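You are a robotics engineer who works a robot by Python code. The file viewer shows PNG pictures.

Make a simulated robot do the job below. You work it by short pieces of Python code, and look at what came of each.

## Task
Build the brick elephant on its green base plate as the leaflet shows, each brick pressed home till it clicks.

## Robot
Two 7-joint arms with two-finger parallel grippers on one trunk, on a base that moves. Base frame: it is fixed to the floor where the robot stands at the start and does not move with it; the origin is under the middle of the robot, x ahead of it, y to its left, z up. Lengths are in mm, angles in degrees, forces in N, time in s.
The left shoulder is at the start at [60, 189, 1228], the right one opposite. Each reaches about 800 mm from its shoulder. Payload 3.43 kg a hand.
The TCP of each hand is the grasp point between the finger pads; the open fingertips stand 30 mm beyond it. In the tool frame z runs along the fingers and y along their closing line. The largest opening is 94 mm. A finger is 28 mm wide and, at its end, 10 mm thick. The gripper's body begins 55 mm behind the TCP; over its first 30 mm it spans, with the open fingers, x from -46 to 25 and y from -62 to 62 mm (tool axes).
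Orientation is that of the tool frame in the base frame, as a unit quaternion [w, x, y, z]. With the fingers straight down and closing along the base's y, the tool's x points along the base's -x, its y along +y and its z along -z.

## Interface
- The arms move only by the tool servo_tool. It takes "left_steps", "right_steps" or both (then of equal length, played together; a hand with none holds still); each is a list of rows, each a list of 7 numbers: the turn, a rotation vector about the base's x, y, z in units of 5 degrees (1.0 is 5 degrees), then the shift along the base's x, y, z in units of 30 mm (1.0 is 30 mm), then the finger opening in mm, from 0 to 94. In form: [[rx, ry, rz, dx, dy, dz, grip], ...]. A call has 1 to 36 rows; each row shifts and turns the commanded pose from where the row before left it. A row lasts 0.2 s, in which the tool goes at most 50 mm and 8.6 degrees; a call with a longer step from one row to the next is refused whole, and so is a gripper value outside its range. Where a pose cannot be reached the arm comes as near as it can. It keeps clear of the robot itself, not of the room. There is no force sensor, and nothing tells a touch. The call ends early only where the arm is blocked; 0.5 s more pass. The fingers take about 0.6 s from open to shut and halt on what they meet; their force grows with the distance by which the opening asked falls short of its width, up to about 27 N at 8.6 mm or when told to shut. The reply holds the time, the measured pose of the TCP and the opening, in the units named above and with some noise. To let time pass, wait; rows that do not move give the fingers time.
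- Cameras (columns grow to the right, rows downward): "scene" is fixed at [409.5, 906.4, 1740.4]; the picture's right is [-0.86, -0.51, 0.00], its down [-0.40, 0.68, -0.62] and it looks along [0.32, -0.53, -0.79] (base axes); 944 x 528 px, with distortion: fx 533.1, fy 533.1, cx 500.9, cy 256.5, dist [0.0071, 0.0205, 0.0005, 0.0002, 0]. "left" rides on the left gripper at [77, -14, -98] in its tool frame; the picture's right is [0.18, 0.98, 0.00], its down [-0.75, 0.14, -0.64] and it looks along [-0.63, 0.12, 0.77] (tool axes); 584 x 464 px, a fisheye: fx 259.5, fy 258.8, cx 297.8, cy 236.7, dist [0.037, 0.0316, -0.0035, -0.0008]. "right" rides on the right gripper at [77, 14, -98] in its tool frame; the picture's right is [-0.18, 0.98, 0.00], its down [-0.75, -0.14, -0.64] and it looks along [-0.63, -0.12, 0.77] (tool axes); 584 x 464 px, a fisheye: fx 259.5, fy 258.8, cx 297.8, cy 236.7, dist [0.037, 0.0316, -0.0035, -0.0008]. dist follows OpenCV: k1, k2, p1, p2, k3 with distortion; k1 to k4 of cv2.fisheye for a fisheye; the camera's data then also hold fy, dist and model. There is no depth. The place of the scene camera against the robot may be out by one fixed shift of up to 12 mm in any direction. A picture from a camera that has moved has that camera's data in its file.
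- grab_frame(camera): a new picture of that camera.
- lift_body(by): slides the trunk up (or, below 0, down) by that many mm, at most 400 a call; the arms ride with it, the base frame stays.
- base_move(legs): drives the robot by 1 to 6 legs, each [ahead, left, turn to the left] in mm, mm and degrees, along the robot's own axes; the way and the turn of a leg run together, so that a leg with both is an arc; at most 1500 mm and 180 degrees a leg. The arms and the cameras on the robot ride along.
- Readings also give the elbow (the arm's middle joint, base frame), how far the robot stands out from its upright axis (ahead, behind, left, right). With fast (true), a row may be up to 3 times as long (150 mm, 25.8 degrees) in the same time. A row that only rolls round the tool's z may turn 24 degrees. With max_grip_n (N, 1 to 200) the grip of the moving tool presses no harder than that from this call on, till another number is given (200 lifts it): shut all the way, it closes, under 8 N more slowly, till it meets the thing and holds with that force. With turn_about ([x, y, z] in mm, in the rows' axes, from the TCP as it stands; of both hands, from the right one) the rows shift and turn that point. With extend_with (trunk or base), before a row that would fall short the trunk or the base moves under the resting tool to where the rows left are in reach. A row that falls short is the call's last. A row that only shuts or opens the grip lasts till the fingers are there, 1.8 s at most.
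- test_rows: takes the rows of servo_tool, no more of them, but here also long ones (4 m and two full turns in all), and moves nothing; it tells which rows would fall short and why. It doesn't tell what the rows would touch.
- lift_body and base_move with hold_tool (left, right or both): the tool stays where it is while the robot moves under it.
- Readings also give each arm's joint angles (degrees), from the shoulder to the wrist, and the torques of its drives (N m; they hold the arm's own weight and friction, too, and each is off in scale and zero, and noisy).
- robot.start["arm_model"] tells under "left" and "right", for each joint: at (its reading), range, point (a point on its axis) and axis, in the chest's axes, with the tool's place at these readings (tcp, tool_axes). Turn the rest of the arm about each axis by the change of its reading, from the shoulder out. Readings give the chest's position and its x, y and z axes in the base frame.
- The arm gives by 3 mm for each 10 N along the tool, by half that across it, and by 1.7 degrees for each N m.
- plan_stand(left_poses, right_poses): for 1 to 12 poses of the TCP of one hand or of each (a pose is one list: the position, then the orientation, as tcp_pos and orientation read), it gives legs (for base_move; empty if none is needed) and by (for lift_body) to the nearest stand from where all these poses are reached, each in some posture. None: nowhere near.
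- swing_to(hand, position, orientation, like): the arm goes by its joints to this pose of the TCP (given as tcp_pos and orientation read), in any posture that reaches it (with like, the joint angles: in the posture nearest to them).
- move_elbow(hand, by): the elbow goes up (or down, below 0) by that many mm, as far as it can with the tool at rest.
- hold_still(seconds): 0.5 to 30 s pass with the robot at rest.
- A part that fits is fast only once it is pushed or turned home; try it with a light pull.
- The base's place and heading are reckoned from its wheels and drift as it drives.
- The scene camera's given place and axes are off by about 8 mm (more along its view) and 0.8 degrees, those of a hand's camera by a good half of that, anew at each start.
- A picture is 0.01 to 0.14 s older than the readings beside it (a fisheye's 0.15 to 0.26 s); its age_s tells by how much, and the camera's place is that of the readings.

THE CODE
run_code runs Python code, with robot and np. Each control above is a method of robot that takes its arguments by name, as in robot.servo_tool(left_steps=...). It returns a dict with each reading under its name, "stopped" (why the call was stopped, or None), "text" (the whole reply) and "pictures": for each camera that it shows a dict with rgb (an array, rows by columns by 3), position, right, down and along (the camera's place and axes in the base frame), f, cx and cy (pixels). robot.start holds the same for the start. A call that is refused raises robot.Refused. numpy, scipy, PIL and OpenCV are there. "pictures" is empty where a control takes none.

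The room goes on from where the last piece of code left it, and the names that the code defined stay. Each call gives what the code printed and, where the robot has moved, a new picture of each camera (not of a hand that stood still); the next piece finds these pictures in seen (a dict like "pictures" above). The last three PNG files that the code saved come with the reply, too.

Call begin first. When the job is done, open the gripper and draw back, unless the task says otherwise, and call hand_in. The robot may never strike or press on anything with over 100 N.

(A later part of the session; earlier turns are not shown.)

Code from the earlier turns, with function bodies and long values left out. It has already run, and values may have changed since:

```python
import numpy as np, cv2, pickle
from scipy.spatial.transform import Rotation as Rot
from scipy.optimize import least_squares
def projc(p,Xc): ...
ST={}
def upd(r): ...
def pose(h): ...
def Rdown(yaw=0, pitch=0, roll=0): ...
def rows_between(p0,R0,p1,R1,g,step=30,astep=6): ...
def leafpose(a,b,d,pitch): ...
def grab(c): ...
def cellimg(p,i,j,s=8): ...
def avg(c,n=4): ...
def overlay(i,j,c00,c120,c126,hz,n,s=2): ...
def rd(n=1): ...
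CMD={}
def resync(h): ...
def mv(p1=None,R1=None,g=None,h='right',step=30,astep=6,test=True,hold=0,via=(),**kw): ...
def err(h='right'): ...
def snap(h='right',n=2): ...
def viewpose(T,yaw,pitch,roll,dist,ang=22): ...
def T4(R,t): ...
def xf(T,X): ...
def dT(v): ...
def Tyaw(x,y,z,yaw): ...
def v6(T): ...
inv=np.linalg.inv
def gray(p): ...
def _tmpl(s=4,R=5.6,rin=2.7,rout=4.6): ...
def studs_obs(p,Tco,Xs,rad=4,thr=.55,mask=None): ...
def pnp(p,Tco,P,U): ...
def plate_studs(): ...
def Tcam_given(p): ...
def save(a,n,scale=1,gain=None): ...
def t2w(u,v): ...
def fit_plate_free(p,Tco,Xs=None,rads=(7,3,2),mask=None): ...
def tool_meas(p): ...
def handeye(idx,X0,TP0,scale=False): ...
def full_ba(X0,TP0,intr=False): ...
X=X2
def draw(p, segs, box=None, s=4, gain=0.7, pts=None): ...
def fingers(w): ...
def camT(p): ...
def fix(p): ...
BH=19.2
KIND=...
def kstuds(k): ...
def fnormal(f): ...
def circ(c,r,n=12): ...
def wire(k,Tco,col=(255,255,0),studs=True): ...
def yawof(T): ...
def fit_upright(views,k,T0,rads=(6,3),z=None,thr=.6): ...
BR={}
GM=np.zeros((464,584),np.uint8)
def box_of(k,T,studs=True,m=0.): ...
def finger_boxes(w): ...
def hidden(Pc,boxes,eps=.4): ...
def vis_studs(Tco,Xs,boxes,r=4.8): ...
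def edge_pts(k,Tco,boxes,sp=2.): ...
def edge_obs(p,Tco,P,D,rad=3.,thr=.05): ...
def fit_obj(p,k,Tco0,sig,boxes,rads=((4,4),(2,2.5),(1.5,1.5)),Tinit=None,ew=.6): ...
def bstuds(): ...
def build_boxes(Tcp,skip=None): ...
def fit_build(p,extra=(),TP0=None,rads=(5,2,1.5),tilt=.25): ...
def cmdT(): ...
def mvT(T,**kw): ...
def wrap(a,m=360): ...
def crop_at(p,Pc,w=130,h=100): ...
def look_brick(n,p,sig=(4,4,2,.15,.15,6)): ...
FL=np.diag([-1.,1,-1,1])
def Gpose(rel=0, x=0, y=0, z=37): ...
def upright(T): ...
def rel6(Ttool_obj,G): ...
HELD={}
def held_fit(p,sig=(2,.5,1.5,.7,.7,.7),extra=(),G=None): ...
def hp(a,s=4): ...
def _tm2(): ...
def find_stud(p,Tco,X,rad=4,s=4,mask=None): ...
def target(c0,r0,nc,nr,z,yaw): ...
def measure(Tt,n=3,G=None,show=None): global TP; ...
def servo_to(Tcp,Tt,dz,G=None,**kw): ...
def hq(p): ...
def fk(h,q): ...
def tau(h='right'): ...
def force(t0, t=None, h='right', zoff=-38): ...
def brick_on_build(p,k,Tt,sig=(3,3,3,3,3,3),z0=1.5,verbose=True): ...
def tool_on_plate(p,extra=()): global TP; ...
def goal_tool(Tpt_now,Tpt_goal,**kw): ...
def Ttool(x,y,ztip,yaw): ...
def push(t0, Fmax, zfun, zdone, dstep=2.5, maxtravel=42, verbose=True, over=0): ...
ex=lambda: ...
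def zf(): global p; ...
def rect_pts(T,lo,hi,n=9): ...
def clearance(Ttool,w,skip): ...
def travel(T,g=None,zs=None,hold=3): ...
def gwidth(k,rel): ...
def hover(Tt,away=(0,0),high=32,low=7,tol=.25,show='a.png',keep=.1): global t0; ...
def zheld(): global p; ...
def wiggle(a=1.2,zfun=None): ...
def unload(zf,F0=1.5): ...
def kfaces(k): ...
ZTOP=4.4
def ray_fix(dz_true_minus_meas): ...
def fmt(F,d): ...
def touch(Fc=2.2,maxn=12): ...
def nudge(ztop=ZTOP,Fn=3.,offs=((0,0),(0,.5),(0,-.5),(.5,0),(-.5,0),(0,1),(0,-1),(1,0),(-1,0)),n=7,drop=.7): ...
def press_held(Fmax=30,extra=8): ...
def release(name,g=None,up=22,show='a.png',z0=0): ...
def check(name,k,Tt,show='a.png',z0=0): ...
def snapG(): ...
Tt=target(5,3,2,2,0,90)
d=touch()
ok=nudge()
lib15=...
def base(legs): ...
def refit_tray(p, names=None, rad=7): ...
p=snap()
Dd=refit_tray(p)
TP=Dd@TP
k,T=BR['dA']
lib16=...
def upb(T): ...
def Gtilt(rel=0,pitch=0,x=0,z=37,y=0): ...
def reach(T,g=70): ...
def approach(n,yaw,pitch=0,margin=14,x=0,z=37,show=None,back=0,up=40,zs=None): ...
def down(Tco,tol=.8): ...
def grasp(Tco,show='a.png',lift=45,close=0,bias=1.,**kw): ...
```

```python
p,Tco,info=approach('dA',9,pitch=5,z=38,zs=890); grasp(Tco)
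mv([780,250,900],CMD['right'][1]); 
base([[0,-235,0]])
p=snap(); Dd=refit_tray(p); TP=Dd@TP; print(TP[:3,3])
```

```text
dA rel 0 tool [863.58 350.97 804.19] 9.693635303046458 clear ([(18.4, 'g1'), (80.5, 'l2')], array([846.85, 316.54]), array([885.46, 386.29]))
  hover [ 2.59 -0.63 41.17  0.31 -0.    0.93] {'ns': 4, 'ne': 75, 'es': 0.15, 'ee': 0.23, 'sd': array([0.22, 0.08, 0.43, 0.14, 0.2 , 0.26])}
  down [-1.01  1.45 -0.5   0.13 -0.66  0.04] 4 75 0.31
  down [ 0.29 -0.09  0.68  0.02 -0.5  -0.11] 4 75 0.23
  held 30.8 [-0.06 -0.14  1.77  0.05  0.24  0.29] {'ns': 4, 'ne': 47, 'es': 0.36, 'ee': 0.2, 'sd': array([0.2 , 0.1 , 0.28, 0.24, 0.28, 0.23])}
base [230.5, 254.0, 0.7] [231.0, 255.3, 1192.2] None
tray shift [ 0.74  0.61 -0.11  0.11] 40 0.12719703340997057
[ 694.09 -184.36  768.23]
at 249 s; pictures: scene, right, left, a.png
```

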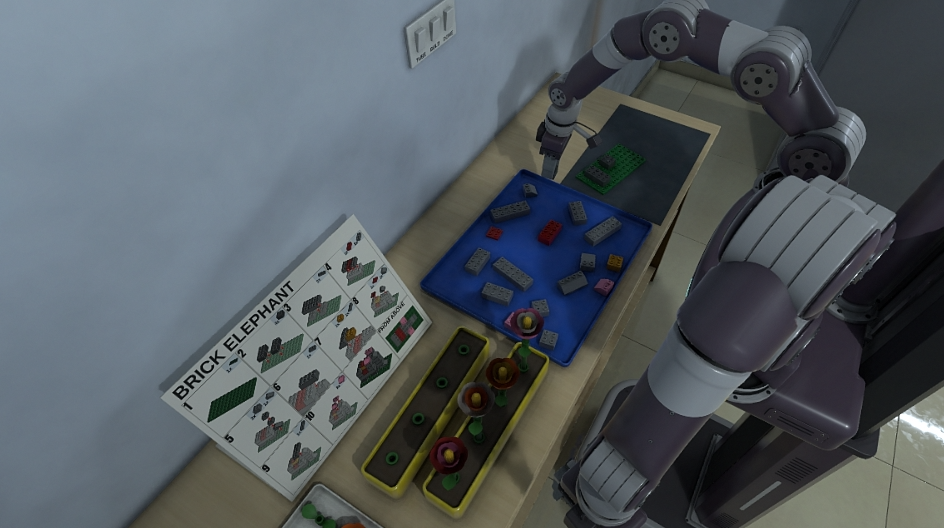

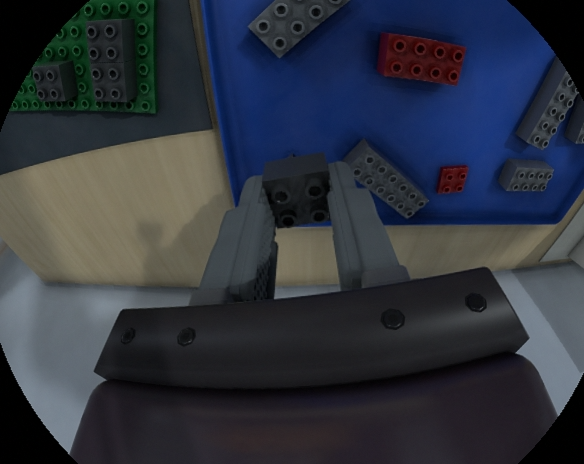

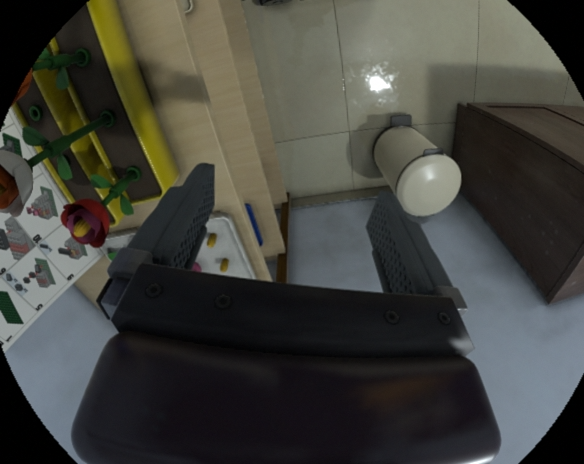

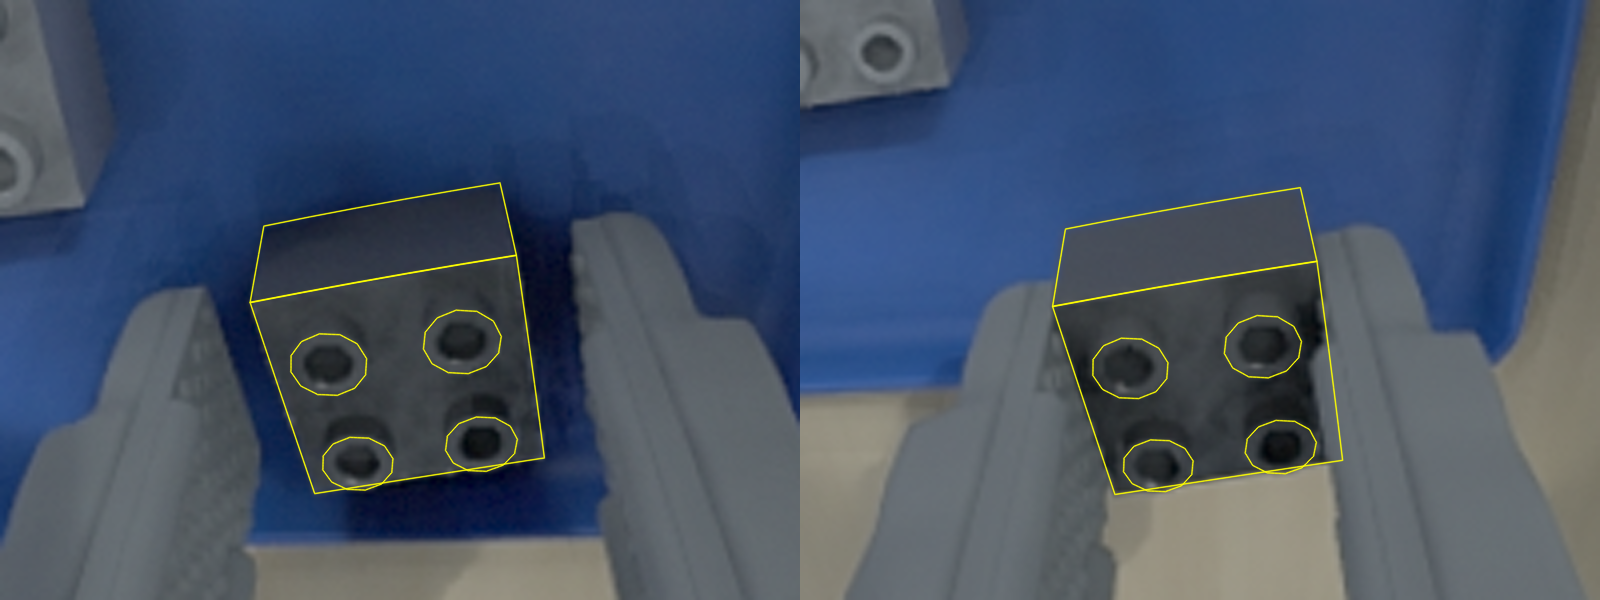

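```python
Tt=target(5,1,2,2,0,90)
p,Tcp,d=hover(Tt,away=(0,-2.6),keep=.75,tol=.6)
d=touch(); ray_fix(ZTOP-d[2]); print('G',rel6(HELD['G'],HELD['G0']))
ok=nudge(); print(ok)
if ok and press_held(): release('leg3')
```

```text
brick-target (plate axes) [-2.29  0.26 30.86  0.07  0.3   0.85] studs 32 0.1 | err [0.5  0.53 0.23] grip 30.8
  brick-target (plate axes) [ 0.21 -1.82 26.88 -0.01 -0.43 -0.19] studs 31 0.1 | err [0.95 1.   0.48] grip 30.8
  in hand now [-0.05 -0.01  0.18  0.06  0.3   0.09] {'ns': 4, 'ne': 46, 'es': 0.47, 'ee': 0.3, 'sd': array([0.18, 0.1 , 0.26, 0.25, 0.31, 0.22])}
  brick-target (plate axes) [-0.55 -2.98  8.09  0.1  -0.11 -0.17] studs 31 0.11 | err [-0.14  1.47  0.35] grip 30.8
  F [ 0.3  -0.32 -0.75]
  brick-target (plate axes) [-0.04 -2.14  6.93 -0.21  0.23 -0.18] studs 31 0.11 | err [ 1.06  0.45 -1.15] grip 30.8
  touch F [ 1.1  0.1 -3.9] d [ 0.19 -1.83  3.62 -0.2   0.13 -0.2 ]
G [ 0.95  0.08 -0.01 -0.1  -0.    0.08]
   nudge (0, 0) F [ 1.1  0.1 -3.9] d [ 0.12 -2.37  4.36 -0.19  0.13 -0.2 ]
   nudge (0, 0) F [ 1.1 -0.1 -4. ] d [ 0.1  -2.27  4.36 -0.21  0.11 -0.19]
   nudge (0, 0) F [ 0.6  0.1 -1.9] d [ 0.1  -1.85  4.36 -0.18  0.08  0.3 ]
   nudge (0, 0) F [ 0.4  0.1 -1.9] d [-0.   -1.27  4.36 -0.17  0.09  0.31]
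   nudge (0, 0) F [ 1.9  0.3 -4.7] d [-0.04 -1.12  4.35 -0.16  0.08  0.31]
   nudge (0, 0) F [ 0.6 -0.1 -2. ] d [-0.18 -0.84  4.33 -0.18  0.06 -0.17]
   nudge (0, 0) F [ 1.1 -0.7 -2.7] d [-0.1   0.18  3.32 -0.28  0.1  -0.04]
True
   travel 2.0 F [ 2.21  0.35 -6.57] z [-0.1   0.19  3.3  -0.31  0.12 -0.03]
   travel 4.0 F [  0.85  -1.5  -10.06] z [-0.08  0.2   2.99 -0.14  0.09 -0.  ]
   travel 6.0 F [  1.09  -2.06 -10.73] z [-0.09  0.15  1.66 -0.06  0.07 -0.01]
   travel 8.0 F [  2.54   1.15 -13.89] z [-0.11  0.19  0.12 -0.14  0.07 -0.03]
   travel 2.0 F [  1.41   0.14 -15.96] z [-0.12  0.19  0.12 -0.13  0.06 -0.03]
   travel 4.0 F [  1.24  -0.59 -19.81] z [-0.11  0.19  0.12 -0.12  0.06 -0.03]
   travel 6.0 F [  1.43   0.46 -24.26] z [-0.11  0.2   0.12 -0.09  0.05 -0.03]
  in hand slip [-0.71 -0.16  1.13  0.21 -0.    0.26]
  unloaded F [ 0.7  0.3 -0.7] d [-0.1   0.21  0.11 -0.06  0.04 -0.04]
  on build [-0.02  0.25  0.29  0.8  -0.15 -0.18] 30 {'ns': 4, 'ne': 74, 'es': 0.17, 'ee': 0.24, 'sd': array([0.2 , 0.16, 0.37, 0.43, 0.36, 0.27])}
at 270 s; pictures: scene, right, a.png
```

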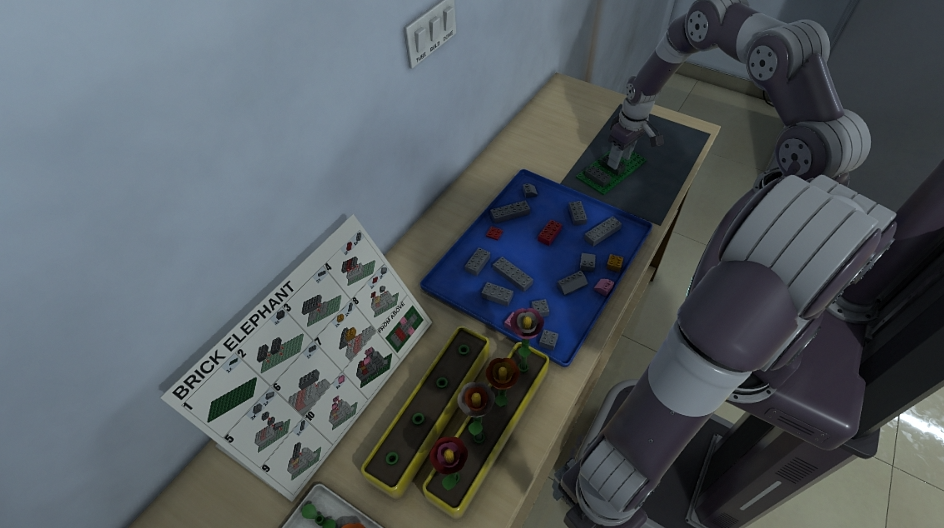

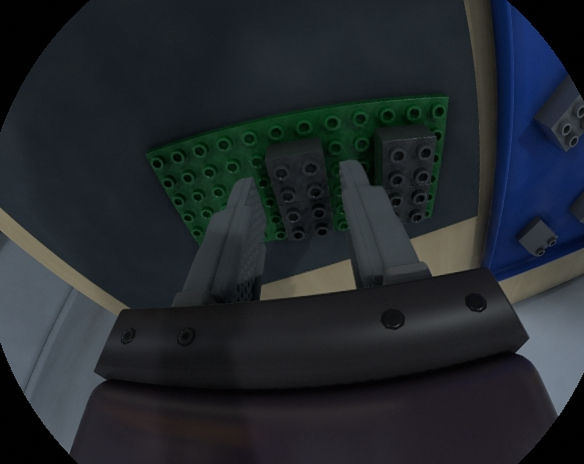

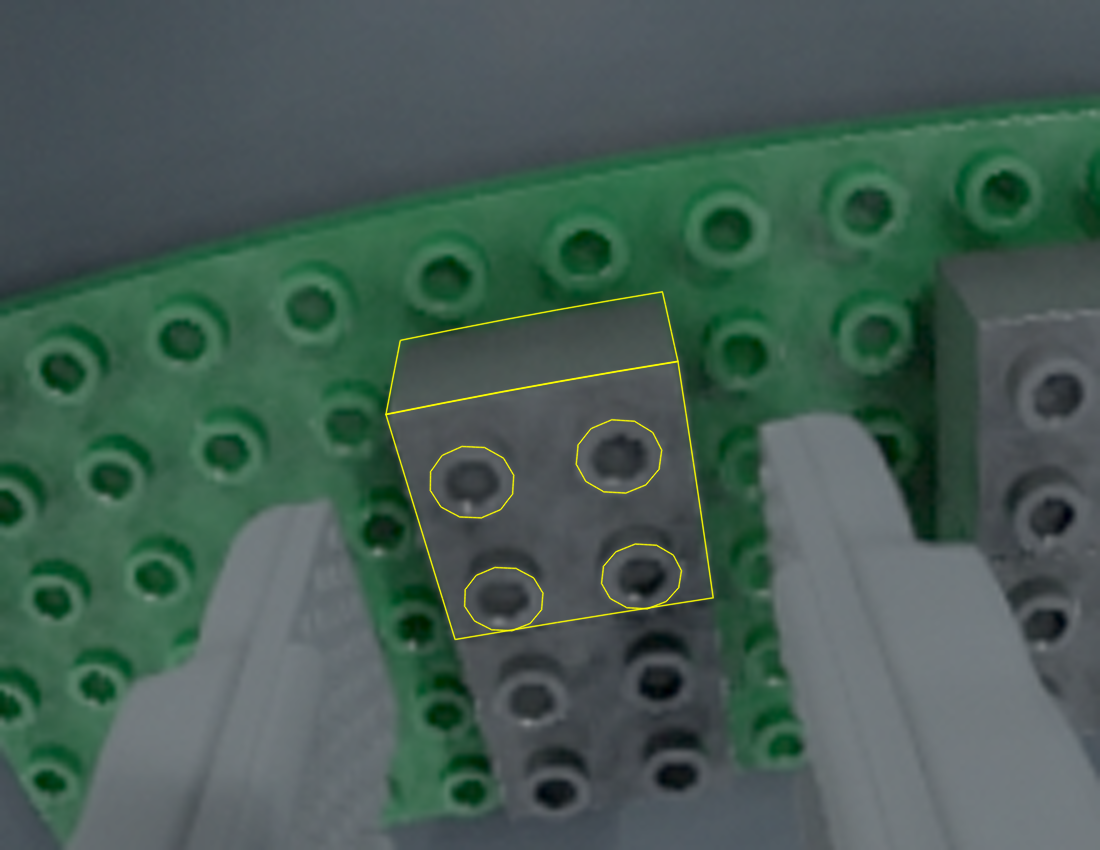

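```python
p,Tco,info=approach('l3',-21,z=49.3,show='b.png')
p,Tco=down(Tco,tol=.6)
save(draw(p,wire('B62',Tco),(170,110,450,280),5,.6),'a.png')
```

```text
l3 rel 90 tool [614.41  44.44 812.3 ] -21.181585889939253 clear ([(24.2, 's32'), (45.1, 'g2')], array([580.77, -13.76]), array([648.06, 102.65]))
  hover [ 0.39  0.62 38.99  0.13 -0.4   0.49] {'ns': 12, 'ne': 150, 'es': 0.14, 'ee': 0.15, 'sd': array([0.05, 0.08, 0.16, 0.2 , 0.13, 0.08])}
  down [-0.05 -0.43  0.15 -0.06 -0.62 -0.09] 12 122 0.13
at 277 s; pictures: scene, right, b.png, a.png
```

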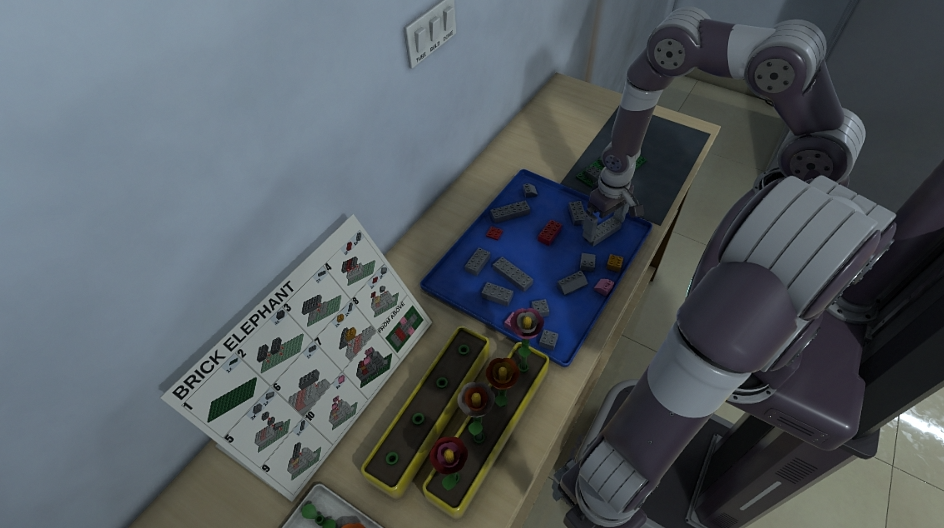

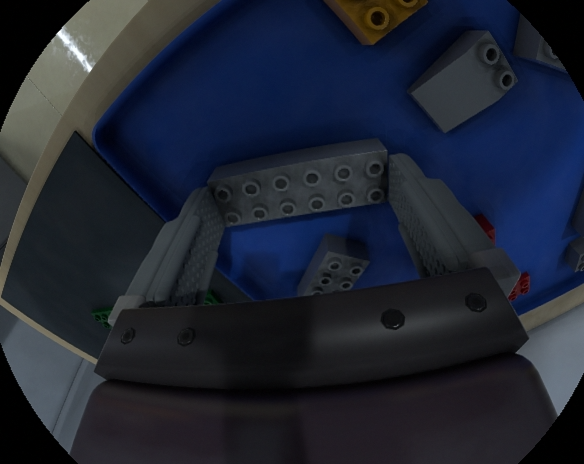

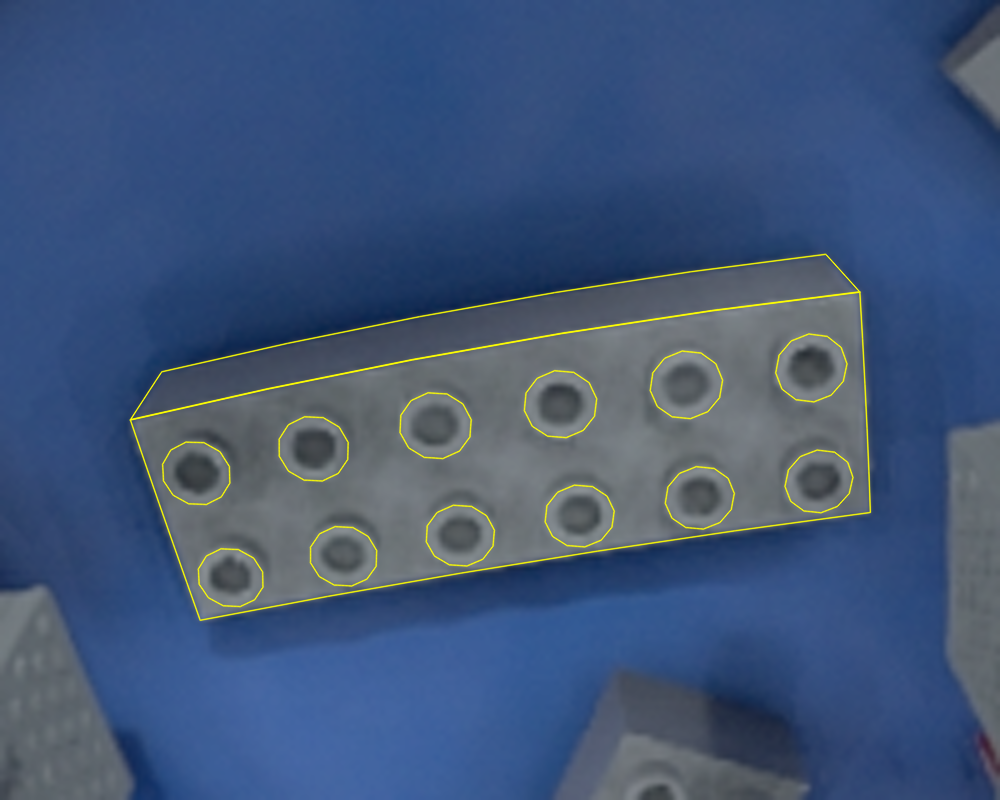

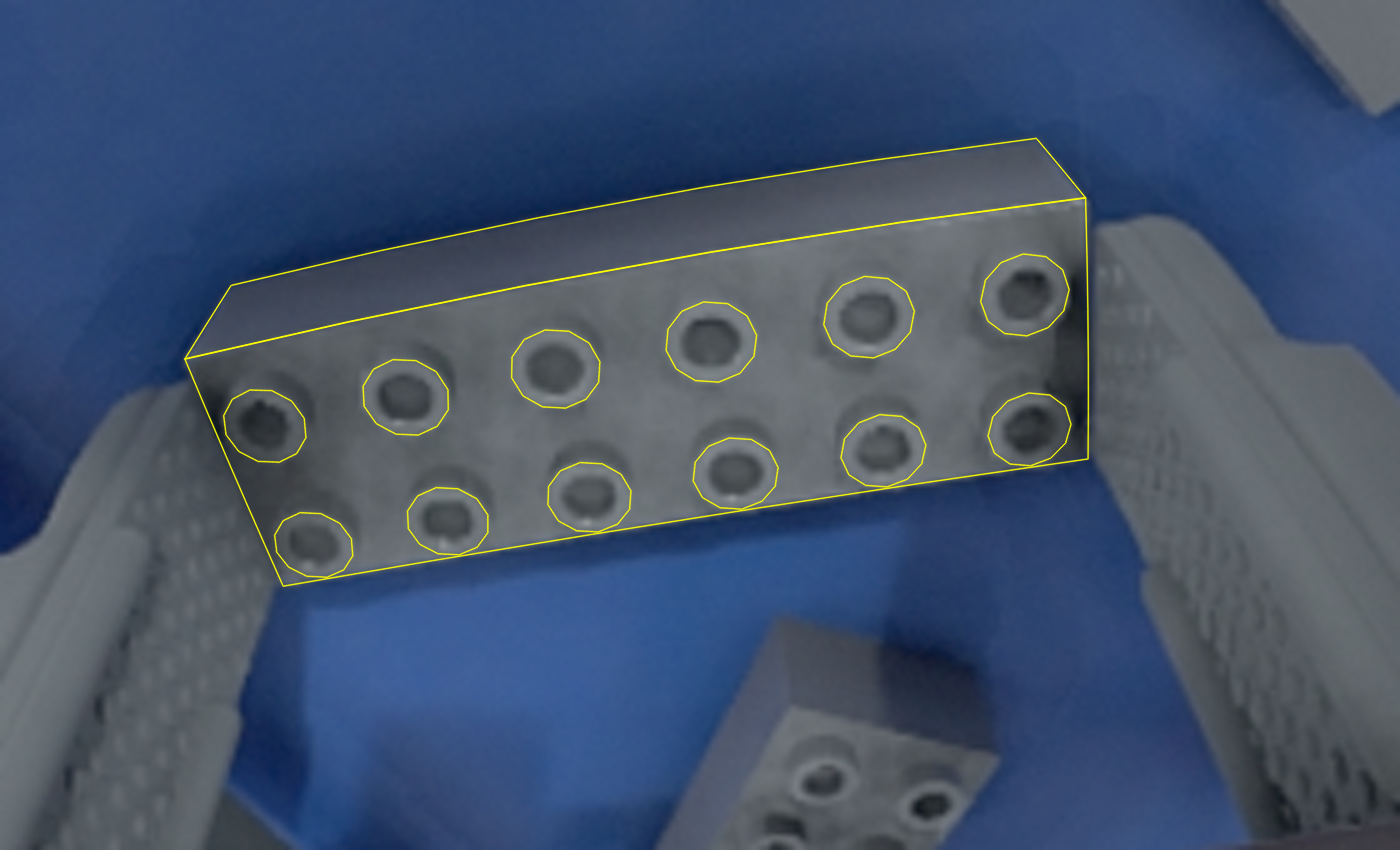

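```python
def zin():
    global p
    p=snap(n=1); Tco,info=fit_obj(p,HELD['k'],inv(X)@HELD['G0'],(3,3,3,1,1,3),finger_boxes(p['grip'])); return rel6(X@Tco,HELD['G0'])
t0=tau()
mv(g=0,hold=5,max_grip_n=3); print(ST['right_gripper_width'],zin())
c0,_,log=push(t0,9,zin,-9,dstep=1.5,maxtravel=9)
mv(g=0,hold=4,max_grip_n=200); print(ST['right_gripper_width'],zin())
mv(c0+[0,0,8],step=4,hold=2); print(ST['right_gripper_width'],zin())
save(draw(p,[],(170,110,450,280),5,.6),'a.png')
```

```text
89.3 [-0.55 -0.04 -0.33 -0.13 -0.69  0.03]
   travel 1.5 F [ 0.09  1.67 -2.32] z [-0.53 -0.03 -0.32 -0.17 -0.64  0.02]
   travel 3.0 F [-0.46  0.12 -4.09] z [-0.49 -0.09 -0.48  0.05 -0.51  0.01]
   travel 4.5 F [ 0.92 -3.22 -7.92] z [-0.49 -0.12 -0.55  0.07 -0.52 -0.  ]
   travel 6.0 F [  0.38   0.56 -13.42] z [-0.44 -0.13 -0.64  0.13 -0.4   0.01]
88.5 [-0.46 -0.07 -0.67 -0.03 -0.4  -0.02]
88.5 [-0.39 -0.08 -0.73 -0.02 -0.36  0.03]
at 283 s; pictures: scene, right, a.png
```

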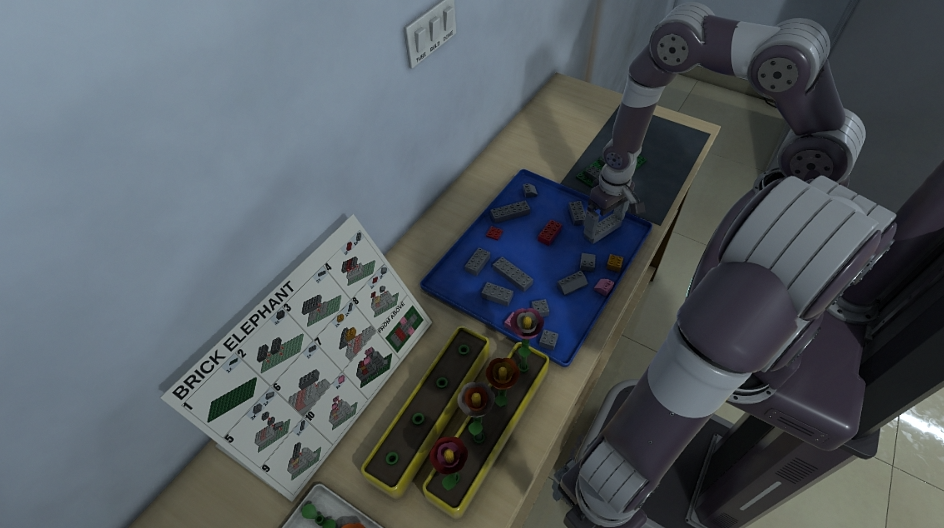

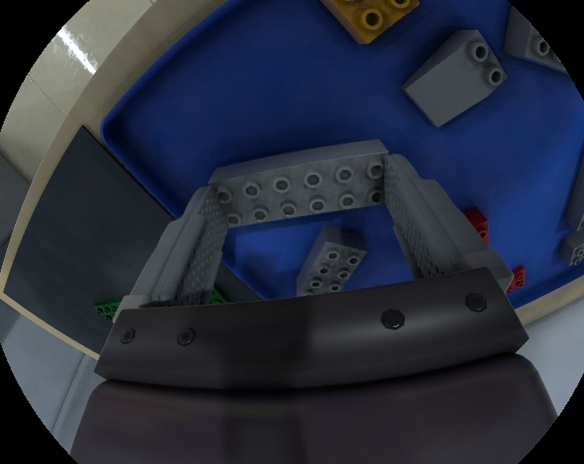

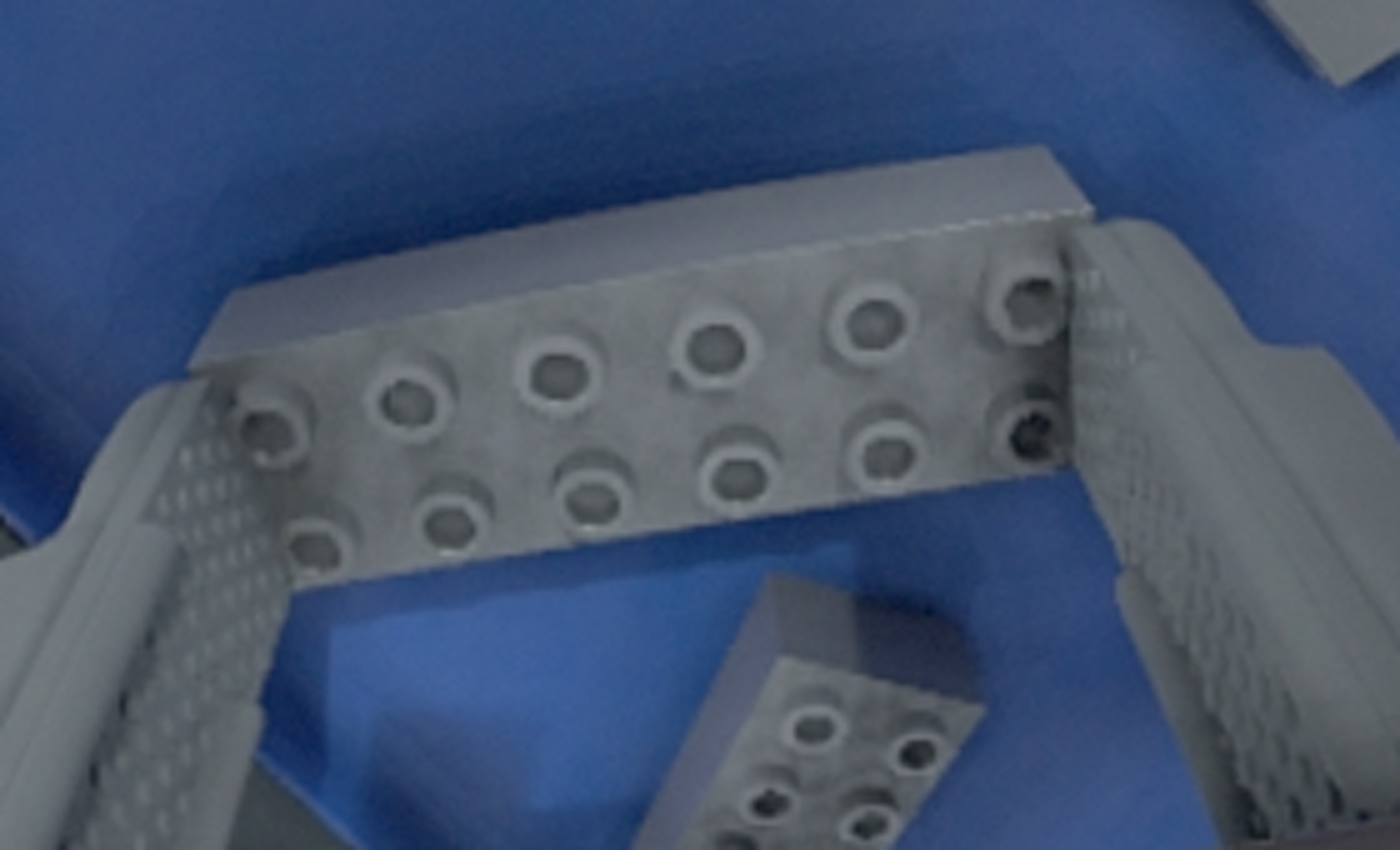

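```python
mv(CMD['right'][0]+[0,0,40],step=15,hold=2); p=snap(n=3)
Tco,info=held_fit(p,sig=(1,.4,1,.3,.3,.3),G=Gpose(90,x=-.4,y=-.1,z=48.6)); HELD['G']=X@Tco; print(rel6(HELD['G'],HELD['G0']),info); snapG(); BR.pop('l3')
Tt=target(1,3,6,2,BH,180)
p,Tcp,d=hover(Tt,away=(0,1.6),keep=1,tol=.6,high=25)
d=touch(); print('ray fix',ZTOP-d[2]); ray_fix(ZTOP-d[2])
ok=nudge(); print(ok)
if ok and press_held(Fmax=42): release('belly2',g=94)
```

```text
[-0.34 -0.18 -0.55  0.11  0.71  0.11] {'ns': 12, 'ne': 122, 'es': 0.52, 'ee': 0.32, 'sd': array([0.08, 0.09, 0.17, 0.25, 0.2 , 0.1 ])}
  brick-target (plate axes) [ 1.17  2.19 26.65  0.25  0.14  0.83] studs 42 0.11 | err [ 0.05 -0.94  0.4 ] grip 88.5
  brick-target (plate axes) [-1.03  1.72 19.35  0.12  0.11 -0.17] studs 41 0.1 | err [ 1.51 -1.01  0.74] grip 88.5
  in hand now [ 0.2  -0.02  0.17  0.17  0.99  0.02] {'ns': 12, 'ne': 122, 'es': 0.56, 'ee': 0.4, 'sd': array([0.08, 0.09, 0.16, 0.24, 0.21, 0.1 ])}
  brick-target (plate axes) [-0.65  1.43  7.73 -0.39 -0.22 -0.15] studs 39 0.11 | err [ 1.86 -0.32  0.49] grip 88.5
  F [-0.01 -0.2  -0.25]
  brick-target (plate axes) [ 0.16  1.73  7.67 -0.06  0.07  0.34] studs 39 0.11 | err [ 0.42 -0.85  0.12] grip 88.5
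  brick-target (plate axes) [-0.21  1.21  6.71 -0.17  0.06 -0.15] studs 38 0.12 | err [0.94 1.09 1.99] grip 88.6
  touch F [ 1.1  0.3 -5.2] d [ 0.01  1.62  3.69 -0.18  0.04 -0.18]
ray fix 0.705336563808947
   nudge (0, 0) F [ 1.1  0.3 -5.2] d [-0.06  1.23  4.41 -0.17  0.04 -0.18]
   nudge (0, 0) F [-0.2  0.7 -4.5] d [-0.17  1.41  4.4   0.03  0.04 -0.15]
   nudge (0, 0) F [-0.7  0.3 -2.3] d [-0.2   1.39  4.42  0.04  0.04 -0.16]
   nudge (0, 0) F [-0.6  0.5 -1.1] d [ 0.1   0.15  4.05 -0.05  0.08 -0.14]
   nudge (0, 0.5) F [-0.6  0.5 -1.1] d [ 0.1   0.15  4.03 -0.06  0.08 -0.14]
   nudge (0, 0.5) F [ 0.9  0.1 -2.7] d [ 0.09  0.19  3.8  -0.17 -0.01 -0.12]
   nudge (0, 0.5) F [ 1.3  0.2 -2.9] d [ 0.09  0.18  3.79 -0.19 -0.01 -0.12]
   nudge (0, 0.5) F [ 1.2 -0.  -2.6] d [ 0.1   0.17  3.77 -0.17  0.   -0.13]
   nudge (0, 0.5) F [ 1.7  0.1 -4.8] d [ 0.09  0.18  3.7  -0.22 -0.01 -0.13]
True
   travel 2.0 F [ 0.9  -0.47 -6.62] z [ 0.1   0.17  3.7  -0.16 -0.   -0.13]
   travel 4.0 F [  2.64   0.13 -11.49] z [ 0.09  0.17  3.51 -0.1  -0.03 -0.14]
   travel 6.0 F [  1.87  -0.53 -14.75] z [ 0.1   0.16  3.41  0.03  0.01 -0.14]
   travel 8.0 F [  2.21  -1.21 -19.18] z [ 0.1   0.17  3.27  0.1   0.01 -0.14]
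   travel 10.0 F [  1.98   0.2  -22.56] z [ 0.1   0.16  3.11  0.22 -0.03 -0.14]
   travel 12.0 F [  0.07  -1.67 -21.41] z [ 0.07  0.16  1.61  0.28 -0.13 -0.14]
   travel 14.0 F [  1.71  -0.98 -25.2 ] z [ 0.07  0.17  0.29  0.28 -0.01 -0.13]
   travel 2.0 F [  2.03   0.12 -28.28] z [ 0.08  0.17  0.29  0.31 -0.   -0.13]
   travel 4.0 F [  1.76  -3.15 -33.14] z [ 0.08  0.17  0.29  0.31 -0.01 -0.12]
   travel 6.0 F [  3.19  -1.78 -36.75] z [ 0.08  0.19  0.25  0.34 -0.02 -0.13]
  in hand slip [-0.23  0.01  0.58  0.11 -0.31 -0.05]
  unloaded F [-1.1  0.7 -1.4] d [ 0.08  0.22  0.25  0.33 -0.02 -0.13]
  on build [ 0.02  0.24  0.03  0.75 -0.16 -0.14] 40 {'ns': 12, 'ne': 150, 'es': 0.14, 'ee': 0.15, 'sd': array([0.07, 0.08, 0.14, 0.19, 0.2 , 0.1 ])}
at 306 s; pictures: scene, right, a.png
```

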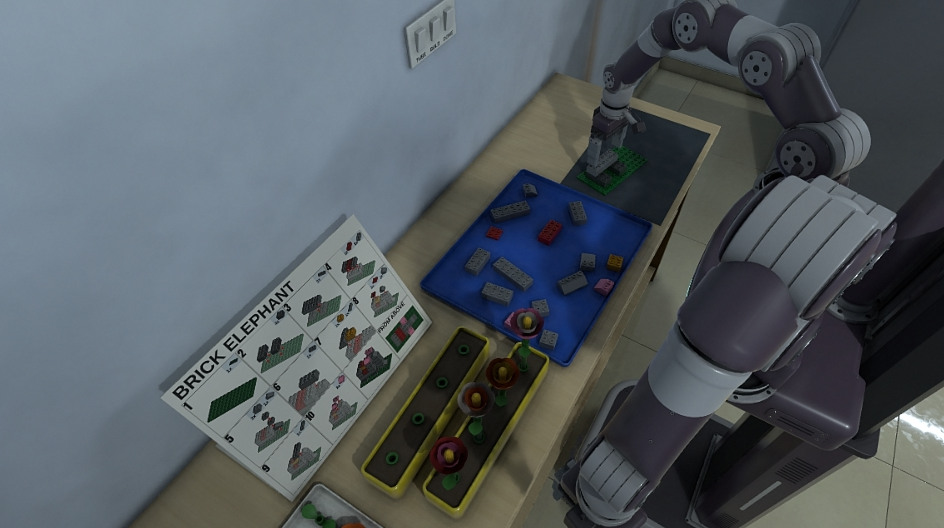

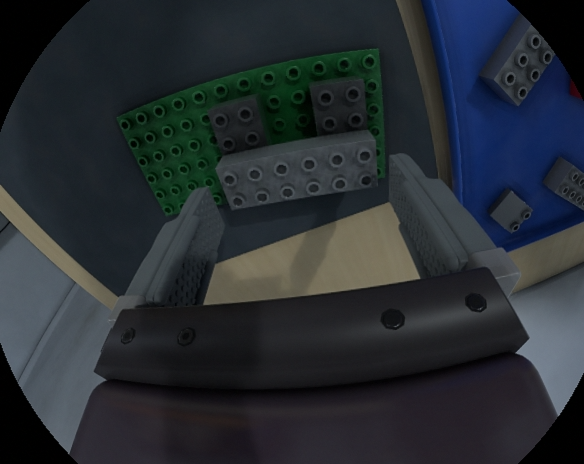

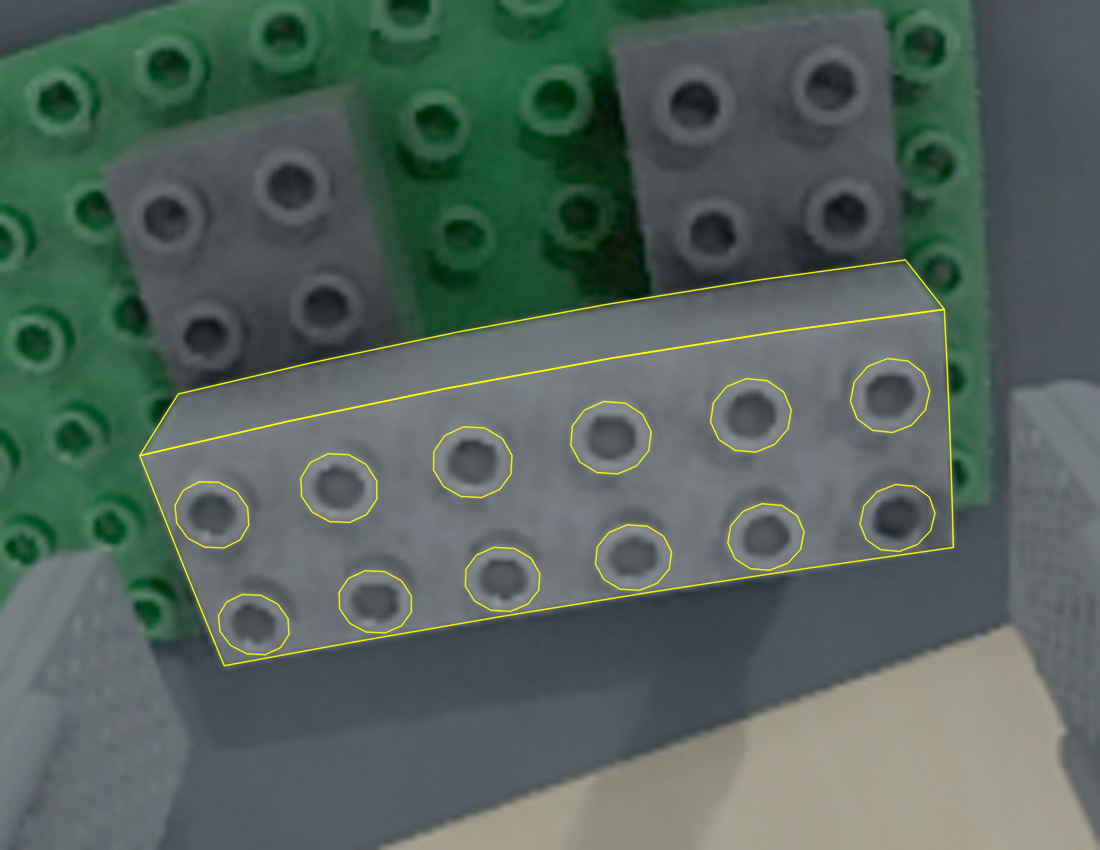

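```python
def stud_grasp(Tco):
    global t0
    p,Tco=down(Tco,tol=.6); t0=tau()
    mv(g=0,hold=5,max_grip_n=3); print(ST['right_gripper_width'],zin())
    if not 88<ST['right_gripper_width']<90.5: raise RuntimeError('width')
    c0,_,log=push(t0,7,zin,-9,dstep=1.5,maxtravel=9)
    mv(g=0,hold=4,max_grip_n=200); d=zin(); print(ST['right_gripper_width'],d)
    mv(c0+[0,0,8],step=4,hold=1); mv(CMD['right'][0]+[0,0,40],step=15,hold=2); p=snap(n=3)
    G=HELD['G0'].copy(); G[:3,3]+=d[:3]; Tco,info=held_fit(p,sig=(1,.4,.3,.3,.3,.3),G=G); HELD['G']=X@Tco; print(p['grip'],rel6(HELD['G'],HELD['G0']),info); snapG(); ray_fix(HELD['G'][2,3]-48.3); BR.pop(HELD['n'])
    save(draw(p,wire(HELD['k'],inv(X)@HELD['G']),(170,110,450,280),4,.6),'a.png')
p,Tco,info=approach('l2',77,z=49.3); stud_grasp(Tco)
```

```text
l2 rel -90 tool [737.08 274.14 814.79] 77.89063059907065 clear ([(13.4, 'g1'), (26.5, 'g3')], array([678.42, 248.49]), array([795.75, 299.79]))
  hover [ 2.12  0.08 41.67  0.4   0.12  0.46] {'ns': 12, 'ne': 149, 'es': 0.11, 'ee': 0.16, 'sd': array([0.06, 0.08, 0.17, 0.17, 0.16, 0.08])}
  down [-1.7  -0.84  0.95  0.43  0.3   0.02] 12 119 0.23
  down [-0.16  0.24 -0.07  0.45  0.28  0.05] 12 120 0.23
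89.2 [-0.08 -0.09  0.27  0.27  0.52  0.08]
   travel 1.5 F [ 0.21  0.52 -3.3 ] z [-0.03 -0.07  0.2   0.28  0.51  0.11]
   travel 3.0 F [ 0.63  1.18 -6.02] z [ 0.01 -0.11 -0.02  0.37  0.38  0.16]
   travel 4.5 F [  0.93  -0.19 -10.22] z [ 0.01 -0.1  -0.13  0.31  0.36  0.21]
88.7 [ 0.04 -0.06 -0.21  0.2   0.47  0.16]
88.7 [-0.1  -0.04 -0.09  0.14  0.26  0.09] {'ns': 12, 'ne': 120, 'es': 0.32, 'ee': 0.22, 'sd': array([0.06, 0.08, 0.12, 0.18, 0.18, 0.1 ])}
at 322 s; pictures: scene, right, a.png
```

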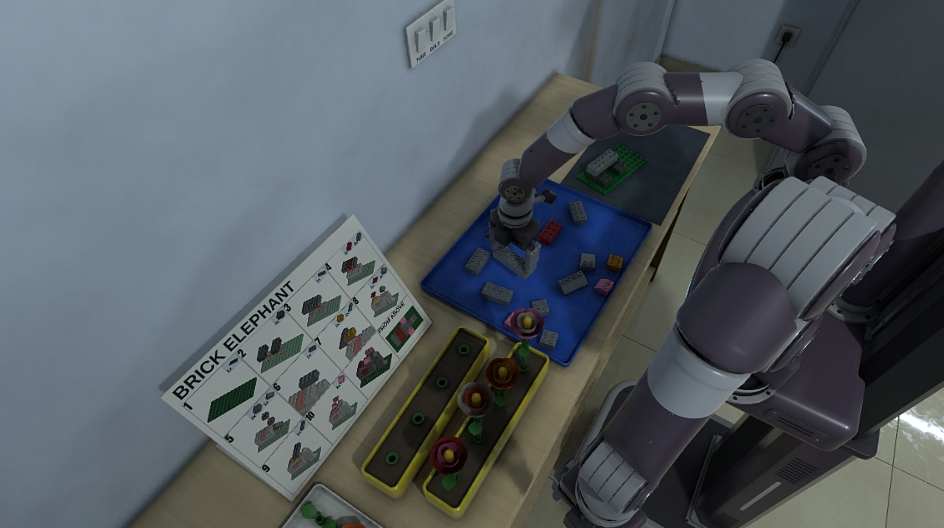

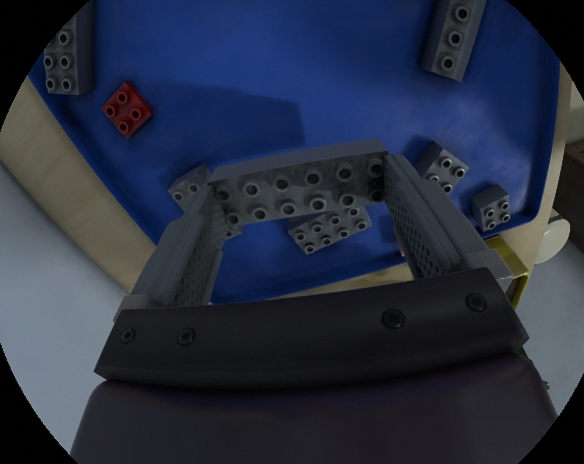

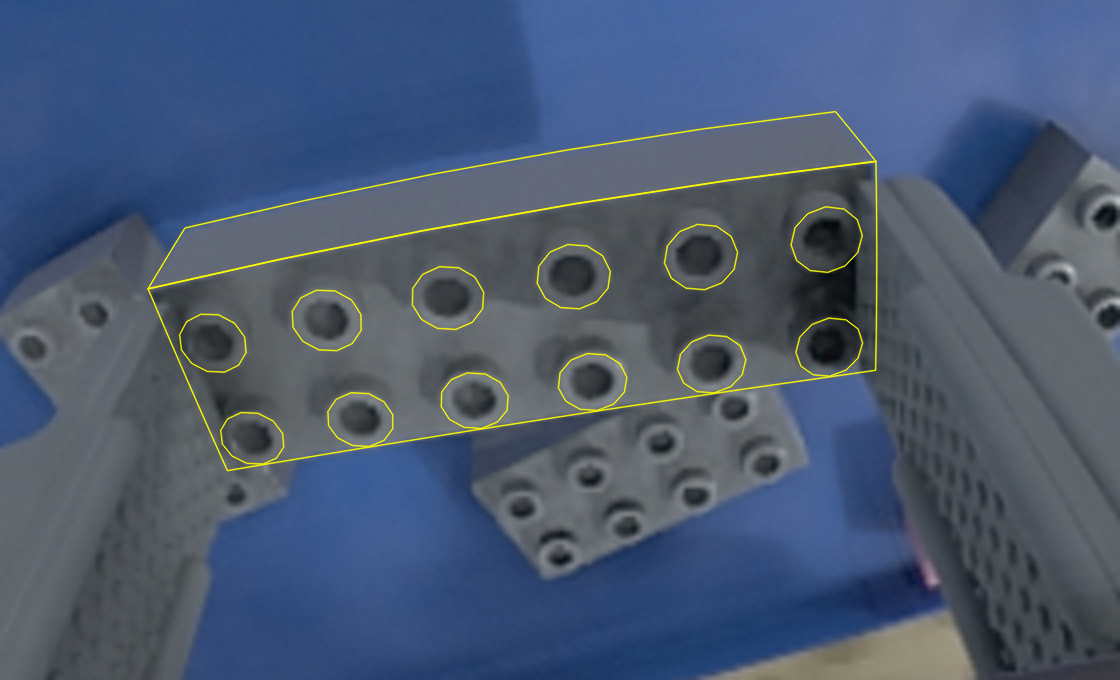

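```python
def seat(name,away,keep=.75,high=32,Fmax=42,g=None,tol=.6,up=22,**kw):
    global p
    p,Tcp,d=hover(Tt,away=away,keep=keep,tol=tol,high=high)
    d=touch(); print('ray fix',ZTOP-d[2])
    if abs(ZTOP-d[2])>2.2: raise RuntimeError('unexpected contact height')
    ray_fix(ZTOP-d[2])
    ok=nudge(drop=.55,**kw); print(ok)
    if ok and press_held(Fmax=Fmax): release(name,g=g,up=up)
Tt=target(1,1,6,2,BH,90+HELD['rel'])
seat('belly1',(0,-2.6),g=94)
```

```text
brick-target (plate axes) [ 0.01  0.39 33.21  0.21  0.04  0.11] studs 23 0.1 | err [ 0.05 -1.64  1.44] grip 88.7
  brick-target (plate axes) [-0.44 -2.52 26.95  0.13  0.01  0.11] studs 25 0.08 | err [-1.21 -0.09  2.14] grip 88.7
  in hand now [-0.13 -0.2   0.66  0.03  0.78 -0.06] {'ns': 12, 'ne': 120, 'es': 0.56, 'ee': 0.37, 'sd': array([0.08, 0.09, 0.18, 0.24, 0.2 , 0.1 ])}
  brick-target (plate axes) [ 0.15 -2.28  7.87  0.04  0.01 -0.43] studs 30 0.12 | err [ 1.28 -2.41  0.09] grip 88.7
  F [-0.26  0.19 -0.07]
  brick-target (plate axes) [ 0.06 -1.2   7.2   0.04 -0.03  0.08] studs 30 0.11 | err [ 0.99 -1.39  0.96] grip 88.7
  brick-target (plate axes) [-0.31 -2.    6.22  0.04 -0.01  0.1 ] studs 30 0.12 | err [-0.32  0.01 -0.34] grip 88.7
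  touch F [ 0.5 -1.5 -5.1] d [-0.73 -2.96  4.12  0.15 -0.08  0.09]
ray fix 0.28293920937486483
   nudge (0, 0) F [ 0.5 -1.5 -5.1] d [-0.75 -3.12  4.4   0.15 -0.07  0.1 ]
   nudge (0, 0) F [ 0.5 -0.5 -2.7] d [-0.5  -3.04  4.37  0.18 -0.06  0.11]
   nudge (0, 0) F [-0.1 -0.6 -2.7] d [ 0.46 -2.34  4.39  0.16 -0.05  0.09]
   nudge (0, 0) F [ 1.3  0.3 -4.8] d [ 0.45 -2.27  4.4   0.11 -0.06  0.08]
   nudge (0, 0) F [ 1.1  0.1 -3.4] d [ 0.25 -1.81  4.43  0.1  -0.05  0.08]
   nudge (0, 0) F [ 0.5 -0.2 -2.7] d [-0.62 -0.66  4.4   0.14 -0.09  0.07]
   nudge (0, 0) F [ 0.  -0.6 -3.3] d [-0.04 -0.19  4.55 -0.27 -0.1   0.18]
   nudge (0, 0.5) F [ 0.  -0.6 -3.3] d [-0.04 -0.18  4.55 -0.26 -0.11  0.17]
   nudge (0, 0.5) F [ 0.7 -0.4 -0.7] d [-0.14  0.31  3.68 -0.24  0.05 -0.24]
True
   travel 2.0 F [ 1.65 -0.42 -4.2 ] z [-0.14  0.31  3.69 -0.28  0.02 -0.25]
   travel 4.0 F [ 2.44  1.48 -8.08] z [-0.16  0.31  3.57 -0.21 -0.11 -0.25]
   travel 6.0 F [  1.7    0.77 -11.89] z [-0.15  0.3   3.46 -0.09 -0.06 -0.23]
   travel 8.0 F [  1.17   1.57 -15.96] z [-0.17  0.31  3.27  0.13 -0.18 -0.25]
   travel 10.0 F [  1.78   1.25 -20.26] z [-0.15  0.34  3.03  0.17 -0.21 -0.25]
   travel 12.0 F [  2.42   0.19 -19.11] z [-0.12  0.31  1.67  0.17 -0.23 -0.22]
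   travel 14.0 F [  2.27   1.37 -23.12] z [-0.13  0.34  0.24  0.07 -0.07 -0.22]
   travel 2.0 F [  2.72   2.01 -27.41] z [-0.14  0.35  0.22  0.08 -0.09 -0.22]
   travel 4.0 F [  1.62   0.27 -31.79] z [-0.14  0.36  0.23  0.17 -0.08 -0.23]
  in hand slip [-0.24 -0.24  1.03 -0.04  0.99 -0.07]
  unloaded F [-0.   0.1  0.3] d [-0.14  0.39  0.25  0.14 -0.07 -0.23]
  on build [ 0.06  0.37  0.13 -0.41 -0.13 -0.11] 31 {'ns': 12, 'ne': 148, 'es': 0.5, 'ee': 0.27, 'sd': array([0.07, 0.09, 0.15, 0.29, 0.22, 0.11])}
at 345 s; pictures: scene, right, a.png
```

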